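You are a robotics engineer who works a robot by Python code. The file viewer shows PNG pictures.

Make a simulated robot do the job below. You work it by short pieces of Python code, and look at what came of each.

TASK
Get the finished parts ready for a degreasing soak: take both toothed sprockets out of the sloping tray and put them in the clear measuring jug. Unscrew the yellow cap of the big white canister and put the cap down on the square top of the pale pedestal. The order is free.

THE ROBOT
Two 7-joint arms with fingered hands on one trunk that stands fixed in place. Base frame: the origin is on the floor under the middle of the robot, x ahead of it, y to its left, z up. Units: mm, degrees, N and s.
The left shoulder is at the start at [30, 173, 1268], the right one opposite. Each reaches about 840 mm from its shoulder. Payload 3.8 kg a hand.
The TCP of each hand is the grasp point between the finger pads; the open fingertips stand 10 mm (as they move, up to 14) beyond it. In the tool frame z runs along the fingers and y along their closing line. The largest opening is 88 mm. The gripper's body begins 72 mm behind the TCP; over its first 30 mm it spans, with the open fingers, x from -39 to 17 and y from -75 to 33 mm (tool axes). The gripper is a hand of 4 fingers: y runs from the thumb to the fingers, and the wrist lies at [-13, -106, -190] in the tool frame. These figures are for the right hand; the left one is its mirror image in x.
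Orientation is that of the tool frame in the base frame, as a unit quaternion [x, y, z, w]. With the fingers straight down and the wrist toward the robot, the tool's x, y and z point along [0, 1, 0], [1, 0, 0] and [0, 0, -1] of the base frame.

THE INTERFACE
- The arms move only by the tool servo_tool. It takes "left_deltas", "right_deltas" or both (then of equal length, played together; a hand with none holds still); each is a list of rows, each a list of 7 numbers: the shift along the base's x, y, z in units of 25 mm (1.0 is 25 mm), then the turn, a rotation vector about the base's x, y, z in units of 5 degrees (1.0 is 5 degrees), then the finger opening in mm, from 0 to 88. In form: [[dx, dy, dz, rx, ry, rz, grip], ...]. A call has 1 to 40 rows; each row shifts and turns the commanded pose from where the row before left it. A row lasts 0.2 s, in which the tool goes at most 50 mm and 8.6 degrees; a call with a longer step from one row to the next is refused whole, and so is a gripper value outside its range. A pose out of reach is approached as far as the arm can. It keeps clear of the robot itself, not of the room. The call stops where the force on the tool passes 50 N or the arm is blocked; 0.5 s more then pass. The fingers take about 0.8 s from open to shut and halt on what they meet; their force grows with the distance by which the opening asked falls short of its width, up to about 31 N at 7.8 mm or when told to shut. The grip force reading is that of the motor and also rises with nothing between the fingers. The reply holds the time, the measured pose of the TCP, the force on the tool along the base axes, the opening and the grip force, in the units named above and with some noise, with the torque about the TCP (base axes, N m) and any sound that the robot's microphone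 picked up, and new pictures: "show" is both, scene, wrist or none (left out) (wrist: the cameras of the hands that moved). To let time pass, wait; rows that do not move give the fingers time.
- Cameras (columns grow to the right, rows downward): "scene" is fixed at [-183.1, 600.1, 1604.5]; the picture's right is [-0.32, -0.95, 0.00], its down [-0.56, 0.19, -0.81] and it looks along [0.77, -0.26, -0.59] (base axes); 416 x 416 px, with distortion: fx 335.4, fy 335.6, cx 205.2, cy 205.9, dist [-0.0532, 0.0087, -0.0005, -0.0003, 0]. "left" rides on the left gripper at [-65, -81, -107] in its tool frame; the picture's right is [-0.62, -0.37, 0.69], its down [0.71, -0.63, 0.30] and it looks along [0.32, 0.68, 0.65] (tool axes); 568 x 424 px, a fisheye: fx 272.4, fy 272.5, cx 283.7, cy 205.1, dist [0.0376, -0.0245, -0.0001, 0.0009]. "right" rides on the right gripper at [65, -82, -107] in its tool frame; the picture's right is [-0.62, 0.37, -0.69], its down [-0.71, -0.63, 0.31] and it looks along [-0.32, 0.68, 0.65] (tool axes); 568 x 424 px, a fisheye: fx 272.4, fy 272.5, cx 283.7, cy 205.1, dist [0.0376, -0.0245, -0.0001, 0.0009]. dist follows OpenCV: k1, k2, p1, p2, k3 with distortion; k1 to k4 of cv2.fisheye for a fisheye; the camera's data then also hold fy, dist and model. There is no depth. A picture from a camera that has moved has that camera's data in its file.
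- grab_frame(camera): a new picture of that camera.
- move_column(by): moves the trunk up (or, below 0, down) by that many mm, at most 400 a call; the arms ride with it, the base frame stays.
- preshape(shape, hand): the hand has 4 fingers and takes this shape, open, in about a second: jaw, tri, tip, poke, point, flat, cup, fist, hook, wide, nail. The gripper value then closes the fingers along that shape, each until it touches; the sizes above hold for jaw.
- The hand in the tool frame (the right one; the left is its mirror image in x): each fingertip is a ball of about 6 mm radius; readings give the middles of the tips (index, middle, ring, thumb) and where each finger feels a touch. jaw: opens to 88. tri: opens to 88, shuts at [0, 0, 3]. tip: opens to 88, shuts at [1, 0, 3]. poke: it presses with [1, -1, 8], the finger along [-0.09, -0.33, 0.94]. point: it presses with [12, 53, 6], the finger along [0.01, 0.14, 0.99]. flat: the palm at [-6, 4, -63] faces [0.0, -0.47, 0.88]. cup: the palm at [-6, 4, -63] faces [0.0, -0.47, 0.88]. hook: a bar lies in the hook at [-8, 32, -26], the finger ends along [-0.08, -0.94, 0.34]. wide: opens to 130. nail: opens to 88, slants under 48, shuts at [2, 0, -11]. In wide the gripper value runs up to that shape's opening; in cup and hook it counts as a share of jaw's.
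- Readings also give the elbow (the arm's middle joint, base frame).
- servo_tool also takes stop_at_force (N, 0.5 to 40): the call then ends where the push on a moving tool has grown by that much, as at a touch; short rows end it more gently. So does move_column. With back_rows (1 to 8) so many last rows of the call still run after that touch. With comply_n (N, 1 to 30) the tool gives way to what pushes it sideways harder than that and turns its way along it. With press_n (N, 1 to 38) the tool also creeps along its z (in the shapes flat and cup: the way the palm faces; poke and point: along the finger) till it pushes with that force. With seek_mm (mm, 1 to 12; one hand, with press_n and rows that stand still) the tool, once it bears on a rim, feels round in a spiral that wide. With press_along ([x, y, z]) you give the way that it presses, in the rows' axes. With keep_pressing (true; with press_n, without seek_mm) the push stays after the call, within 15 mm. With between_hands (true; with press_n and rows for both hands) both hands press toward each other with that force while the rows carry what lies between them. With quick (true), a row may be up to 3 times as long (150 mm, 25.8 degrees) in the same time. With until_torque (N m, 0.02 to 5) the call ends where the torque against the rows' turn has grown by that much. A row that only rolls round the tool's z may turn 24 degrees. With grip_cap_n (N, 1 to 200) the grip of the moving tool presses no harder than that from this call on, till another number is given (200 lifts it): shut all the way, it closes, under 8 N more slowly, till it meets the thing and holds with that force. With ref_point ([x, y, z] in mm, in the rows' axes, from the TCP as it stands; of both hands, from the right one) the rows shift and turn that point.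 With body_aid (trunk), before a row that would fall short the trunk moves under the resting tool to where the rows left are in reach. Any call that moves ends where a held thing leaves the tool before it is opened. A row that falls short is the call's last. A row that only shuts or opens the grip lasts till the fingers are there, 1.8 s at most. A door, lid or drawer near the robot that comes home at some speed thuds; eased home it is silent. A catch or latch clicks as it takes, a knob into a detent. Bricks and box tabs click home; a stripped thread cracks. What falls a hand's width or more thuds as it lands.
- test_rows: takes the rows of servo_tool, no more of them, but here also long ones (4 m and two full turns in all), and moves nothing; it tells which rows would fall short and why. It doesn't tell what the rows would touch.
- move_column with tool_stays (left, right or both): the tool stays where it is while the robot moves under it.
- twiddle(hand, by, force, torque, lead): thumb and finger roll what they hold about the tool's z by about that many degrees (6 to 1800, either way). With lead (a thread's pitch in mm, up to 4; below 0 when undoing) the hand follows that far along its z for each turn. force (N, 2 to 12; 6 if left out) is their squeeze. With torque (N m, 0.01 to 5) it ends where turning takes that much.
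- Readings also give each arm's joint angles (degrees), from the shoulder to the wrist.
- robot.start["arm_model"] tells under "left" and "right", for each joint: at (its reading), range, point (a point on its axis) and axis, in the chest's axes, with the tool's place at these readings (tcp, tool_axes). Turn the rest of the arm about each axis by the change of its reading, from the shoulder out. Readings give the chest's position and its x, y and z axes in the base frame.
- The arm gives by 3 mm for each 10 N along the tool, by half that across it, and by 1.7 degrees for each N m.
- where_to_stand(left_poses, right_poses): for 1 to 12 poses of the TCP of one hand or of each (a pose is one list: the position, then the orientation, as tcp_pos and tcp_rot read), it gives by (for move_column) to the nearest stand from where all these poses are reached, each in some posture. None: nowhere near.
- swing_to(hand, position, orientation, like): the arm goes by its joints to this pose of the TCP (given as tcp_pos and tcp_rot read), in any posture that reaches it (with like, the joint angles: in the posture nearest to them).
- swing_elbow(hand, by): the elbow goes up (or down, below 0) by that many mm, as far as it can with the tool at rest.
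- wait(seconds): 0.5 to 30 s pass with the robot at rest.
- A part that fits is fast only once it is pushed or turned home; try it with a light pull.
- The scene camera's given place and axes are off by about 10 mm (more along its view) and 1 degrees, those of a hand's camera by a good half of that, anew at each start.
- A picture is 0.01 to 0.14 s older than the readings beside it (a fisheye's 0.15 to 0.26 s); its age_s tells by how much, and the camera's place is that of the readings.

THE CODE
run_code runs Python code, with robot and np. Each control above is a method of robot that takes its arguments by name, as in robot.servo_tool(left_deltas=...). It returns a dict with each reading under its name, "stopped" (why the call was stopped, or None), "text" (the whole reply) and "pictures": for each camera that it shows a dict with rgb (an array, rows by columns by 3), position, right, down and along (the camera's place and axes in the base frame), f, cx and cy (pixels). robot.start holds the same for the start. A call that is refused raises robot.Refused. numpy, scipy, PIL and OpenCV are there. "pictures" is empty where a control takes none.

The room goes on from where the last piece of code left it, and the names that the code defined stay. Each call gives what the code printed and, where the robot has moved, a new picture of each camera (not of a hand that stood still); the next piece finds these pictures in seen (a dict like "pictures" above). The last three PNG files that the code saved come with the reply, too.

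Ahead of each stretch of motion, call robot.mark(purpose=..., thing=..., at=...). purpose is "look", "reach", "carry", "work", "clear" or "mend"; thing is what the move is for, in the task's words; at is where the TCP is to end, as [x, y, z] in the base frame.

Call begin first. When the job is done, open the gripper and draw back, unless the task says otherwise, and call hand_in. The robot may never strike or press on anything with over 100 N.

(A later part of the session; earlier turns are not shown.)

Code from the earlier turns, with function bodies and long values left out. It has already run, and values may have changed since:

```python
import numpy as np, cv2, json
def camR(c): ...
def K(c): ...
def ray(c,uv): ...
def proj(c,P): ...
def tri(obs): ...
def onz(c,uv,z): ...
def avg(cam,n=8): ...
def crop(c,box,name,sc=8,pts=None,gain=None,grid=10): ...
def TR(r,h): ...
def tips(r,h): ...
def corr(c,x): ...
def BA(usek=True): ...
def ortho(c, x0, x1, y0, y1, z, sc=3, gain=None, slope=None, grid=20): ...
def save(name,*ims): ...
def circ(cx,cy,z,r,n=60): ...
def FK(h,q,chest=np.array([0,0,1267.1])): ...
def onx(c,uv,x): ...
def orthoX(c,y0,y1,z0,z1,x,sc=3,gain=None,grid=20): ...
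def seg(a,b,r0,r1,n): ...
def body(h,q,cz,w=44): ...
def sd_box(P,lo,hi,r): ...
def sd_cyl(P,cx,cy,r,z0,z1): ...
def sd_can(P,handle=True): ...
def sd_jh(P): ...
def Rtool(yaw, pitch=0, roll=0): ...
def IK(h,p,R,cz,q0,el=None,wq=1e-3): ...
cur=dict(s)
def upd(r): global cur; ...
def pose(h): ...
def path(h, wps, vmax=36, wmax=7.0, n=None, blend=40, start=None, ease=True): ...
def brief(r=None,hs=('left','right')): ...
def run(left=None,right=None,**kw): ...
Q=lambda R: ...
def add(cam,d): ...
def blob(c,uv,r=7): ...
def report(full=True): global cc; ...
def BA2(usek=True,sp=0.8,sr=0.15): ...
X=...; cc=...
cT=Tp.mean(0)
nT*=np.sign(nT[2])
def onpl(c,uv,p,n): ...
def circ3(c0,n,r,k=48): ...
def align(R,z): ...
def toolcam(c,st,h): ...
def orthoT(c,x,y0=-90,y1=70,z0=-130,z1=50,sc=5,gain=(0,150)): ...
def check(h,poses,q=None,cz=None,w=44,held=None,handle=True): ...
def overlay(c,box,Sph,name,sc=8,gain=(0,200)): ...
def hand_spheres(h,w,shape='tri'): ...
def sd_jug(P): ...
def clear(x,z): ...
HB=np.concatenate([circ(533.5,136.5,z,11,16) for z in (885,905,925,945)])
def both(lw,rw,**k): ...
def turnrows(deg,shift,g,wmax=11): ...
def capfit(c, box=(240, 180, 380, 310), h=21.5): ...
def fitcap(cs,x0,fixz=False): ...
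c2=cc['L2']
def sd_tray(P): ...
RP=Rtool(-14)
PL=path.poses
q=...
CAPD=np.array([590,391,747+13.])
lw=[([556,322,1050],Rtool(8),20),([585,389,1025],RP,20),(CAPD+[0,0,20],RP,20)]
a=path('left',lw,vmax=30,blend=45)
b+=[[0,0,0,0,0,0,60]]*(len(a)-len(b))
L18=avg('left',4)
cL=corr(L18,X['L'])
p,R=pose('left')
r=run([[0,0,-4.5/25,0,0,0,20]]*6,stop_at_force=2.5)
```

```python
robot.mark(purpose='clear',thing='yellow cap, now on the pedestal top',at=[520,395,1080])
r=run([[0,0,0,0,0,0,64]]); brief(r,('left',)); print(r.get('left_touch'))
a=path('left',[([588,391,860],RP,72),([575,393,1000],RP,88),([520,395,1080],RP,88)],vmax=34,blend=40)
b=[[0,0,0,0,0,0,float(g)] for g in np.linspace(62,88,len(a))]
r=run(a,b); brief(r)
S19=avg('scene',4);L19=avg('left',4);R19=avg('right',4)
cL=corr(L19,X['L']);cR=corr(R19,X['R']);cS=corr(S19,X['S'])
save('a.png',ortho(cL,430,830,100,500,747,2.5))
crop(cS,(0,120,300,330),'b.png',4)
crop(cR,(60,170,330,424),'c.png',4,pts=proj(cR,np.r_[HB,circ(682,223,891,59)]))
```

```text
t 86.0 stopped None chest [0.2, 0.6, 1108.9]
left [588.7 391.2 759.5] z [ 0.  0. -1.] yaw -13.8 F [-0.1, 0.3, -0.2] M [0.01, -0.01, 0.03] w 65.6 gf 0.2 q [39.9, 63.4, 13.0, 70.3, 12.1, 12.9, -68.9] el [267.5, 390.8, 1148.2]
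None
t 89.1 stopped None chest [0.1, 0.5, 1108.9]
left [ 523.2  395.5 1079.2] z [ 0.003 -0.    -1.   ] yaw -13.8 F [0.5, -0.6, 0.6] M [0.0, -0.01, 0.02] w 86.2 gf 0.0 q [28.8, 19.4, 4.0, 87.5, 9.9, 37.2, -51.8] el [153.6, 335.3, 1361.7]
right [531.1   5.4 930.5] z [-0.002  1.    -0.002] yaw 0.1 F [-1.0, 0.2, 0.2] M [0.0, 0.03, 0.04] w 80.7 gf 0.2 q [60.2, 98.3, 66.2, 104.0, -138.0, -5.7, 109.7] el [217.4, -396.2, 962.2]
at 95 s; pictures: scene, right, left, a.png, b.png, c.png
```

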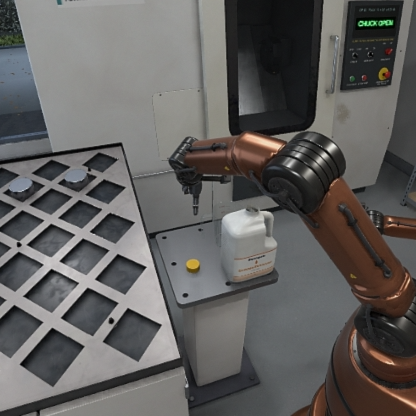

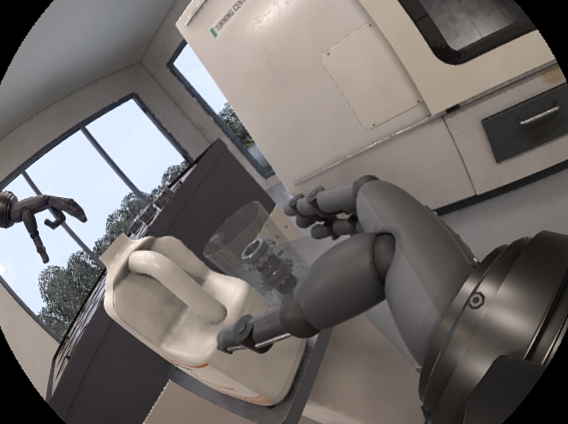

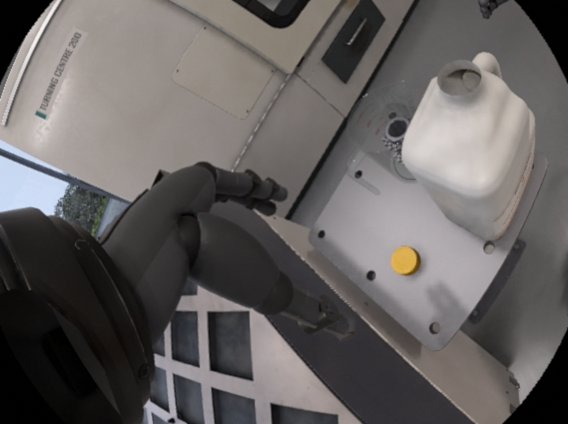

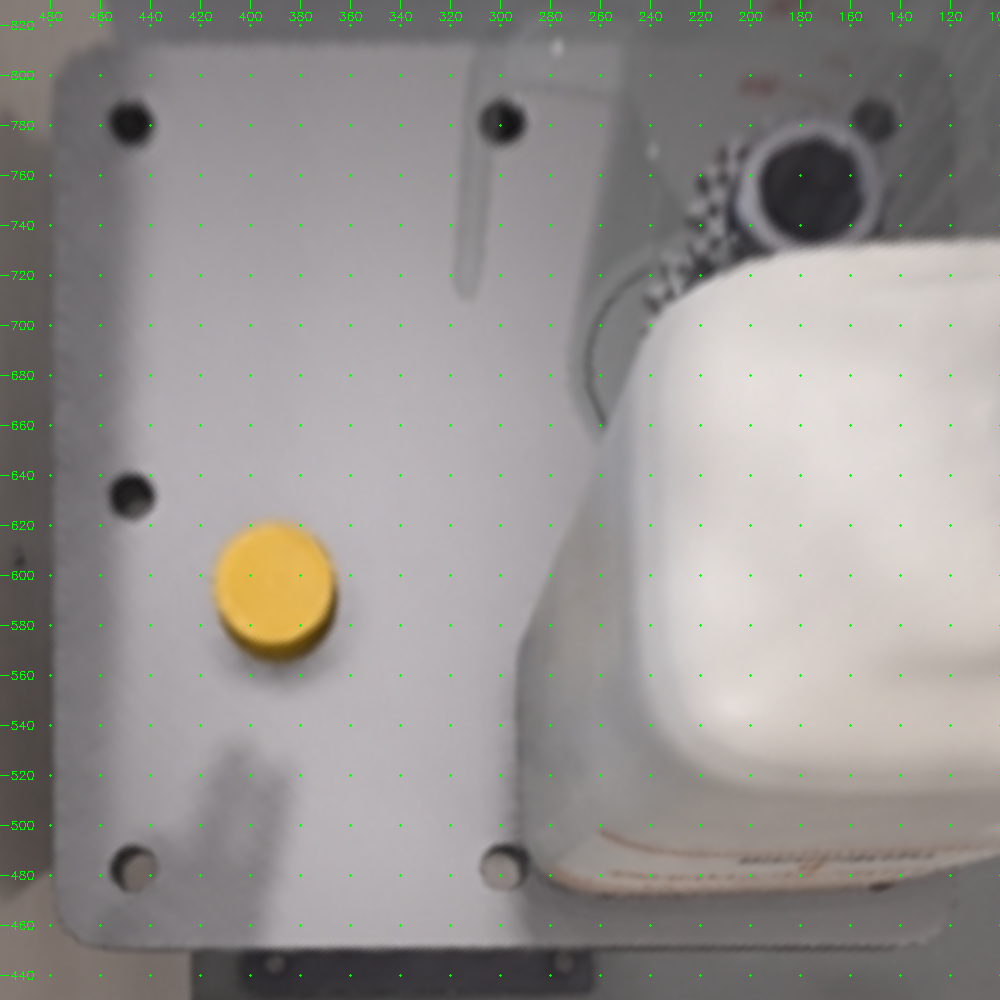

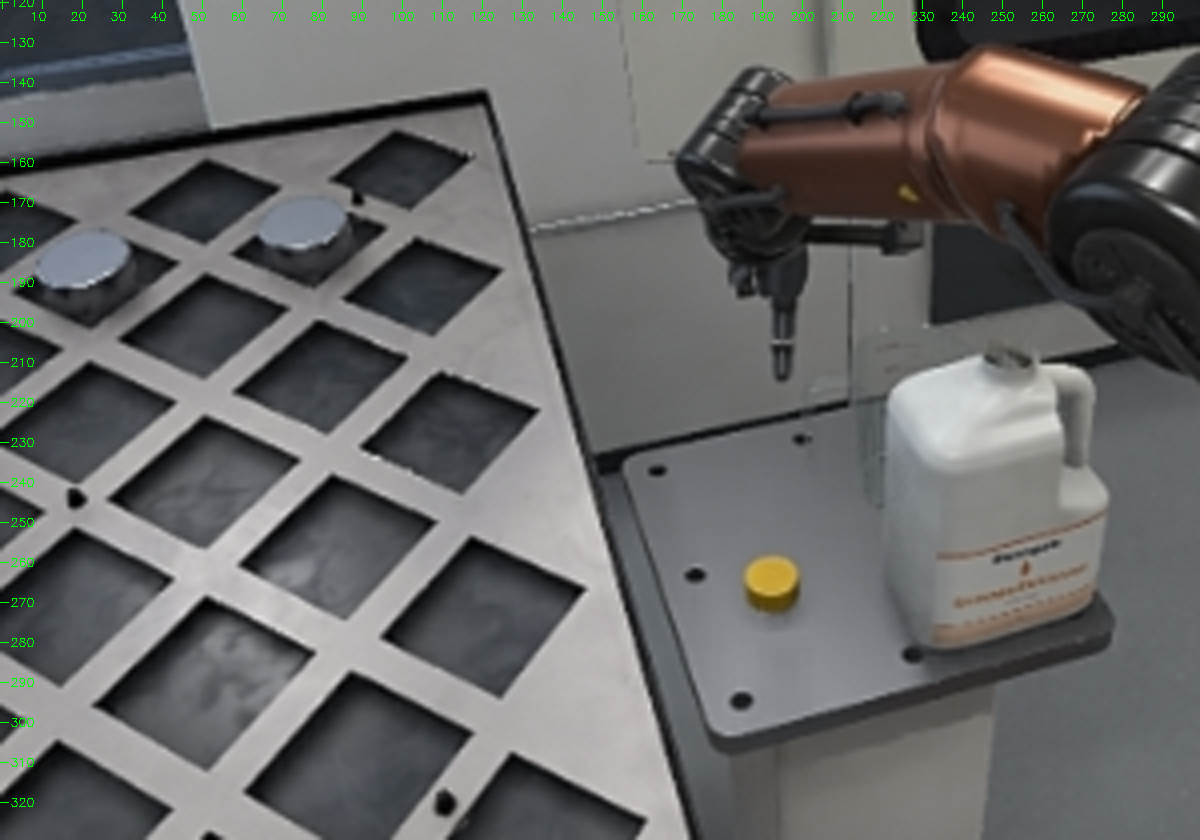

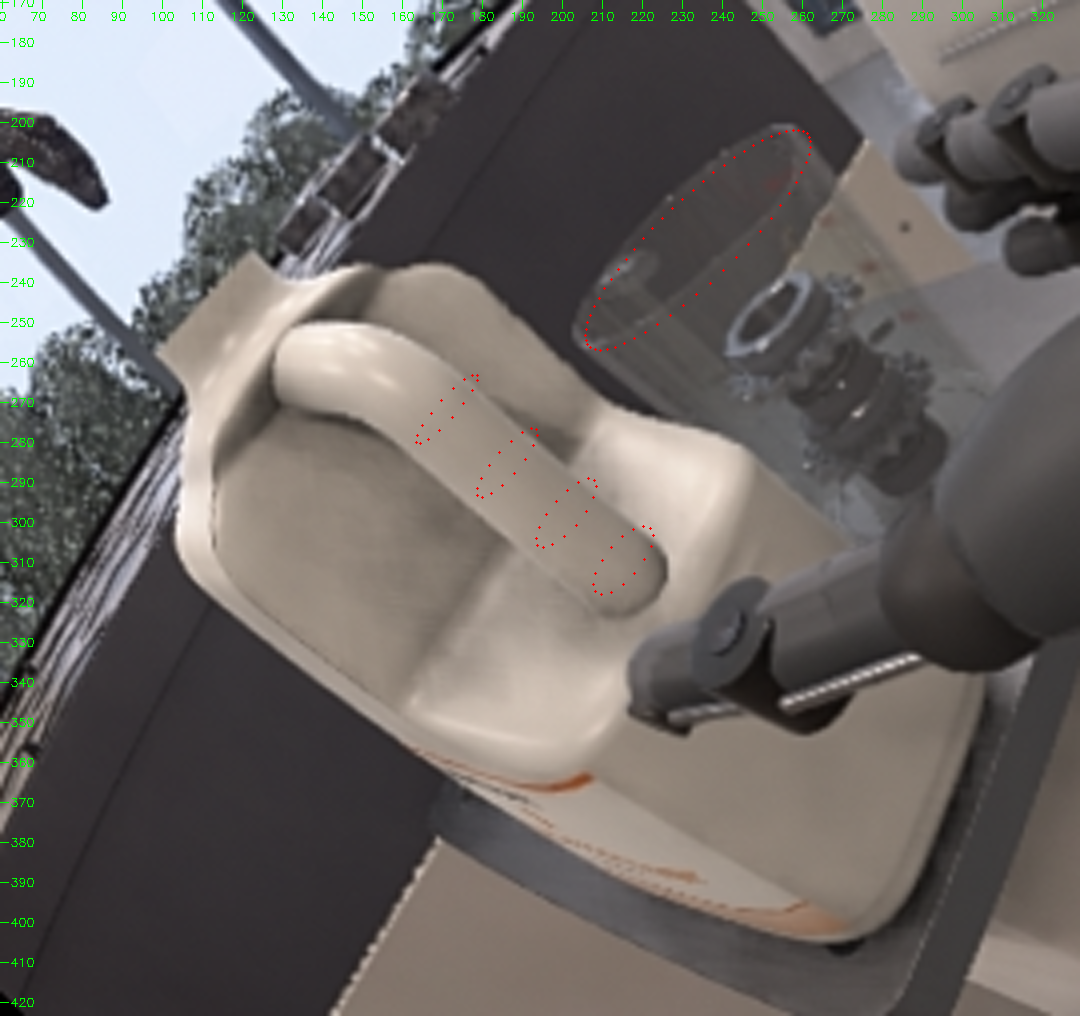

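Request:
hand_in()

```text
Handed in.
```

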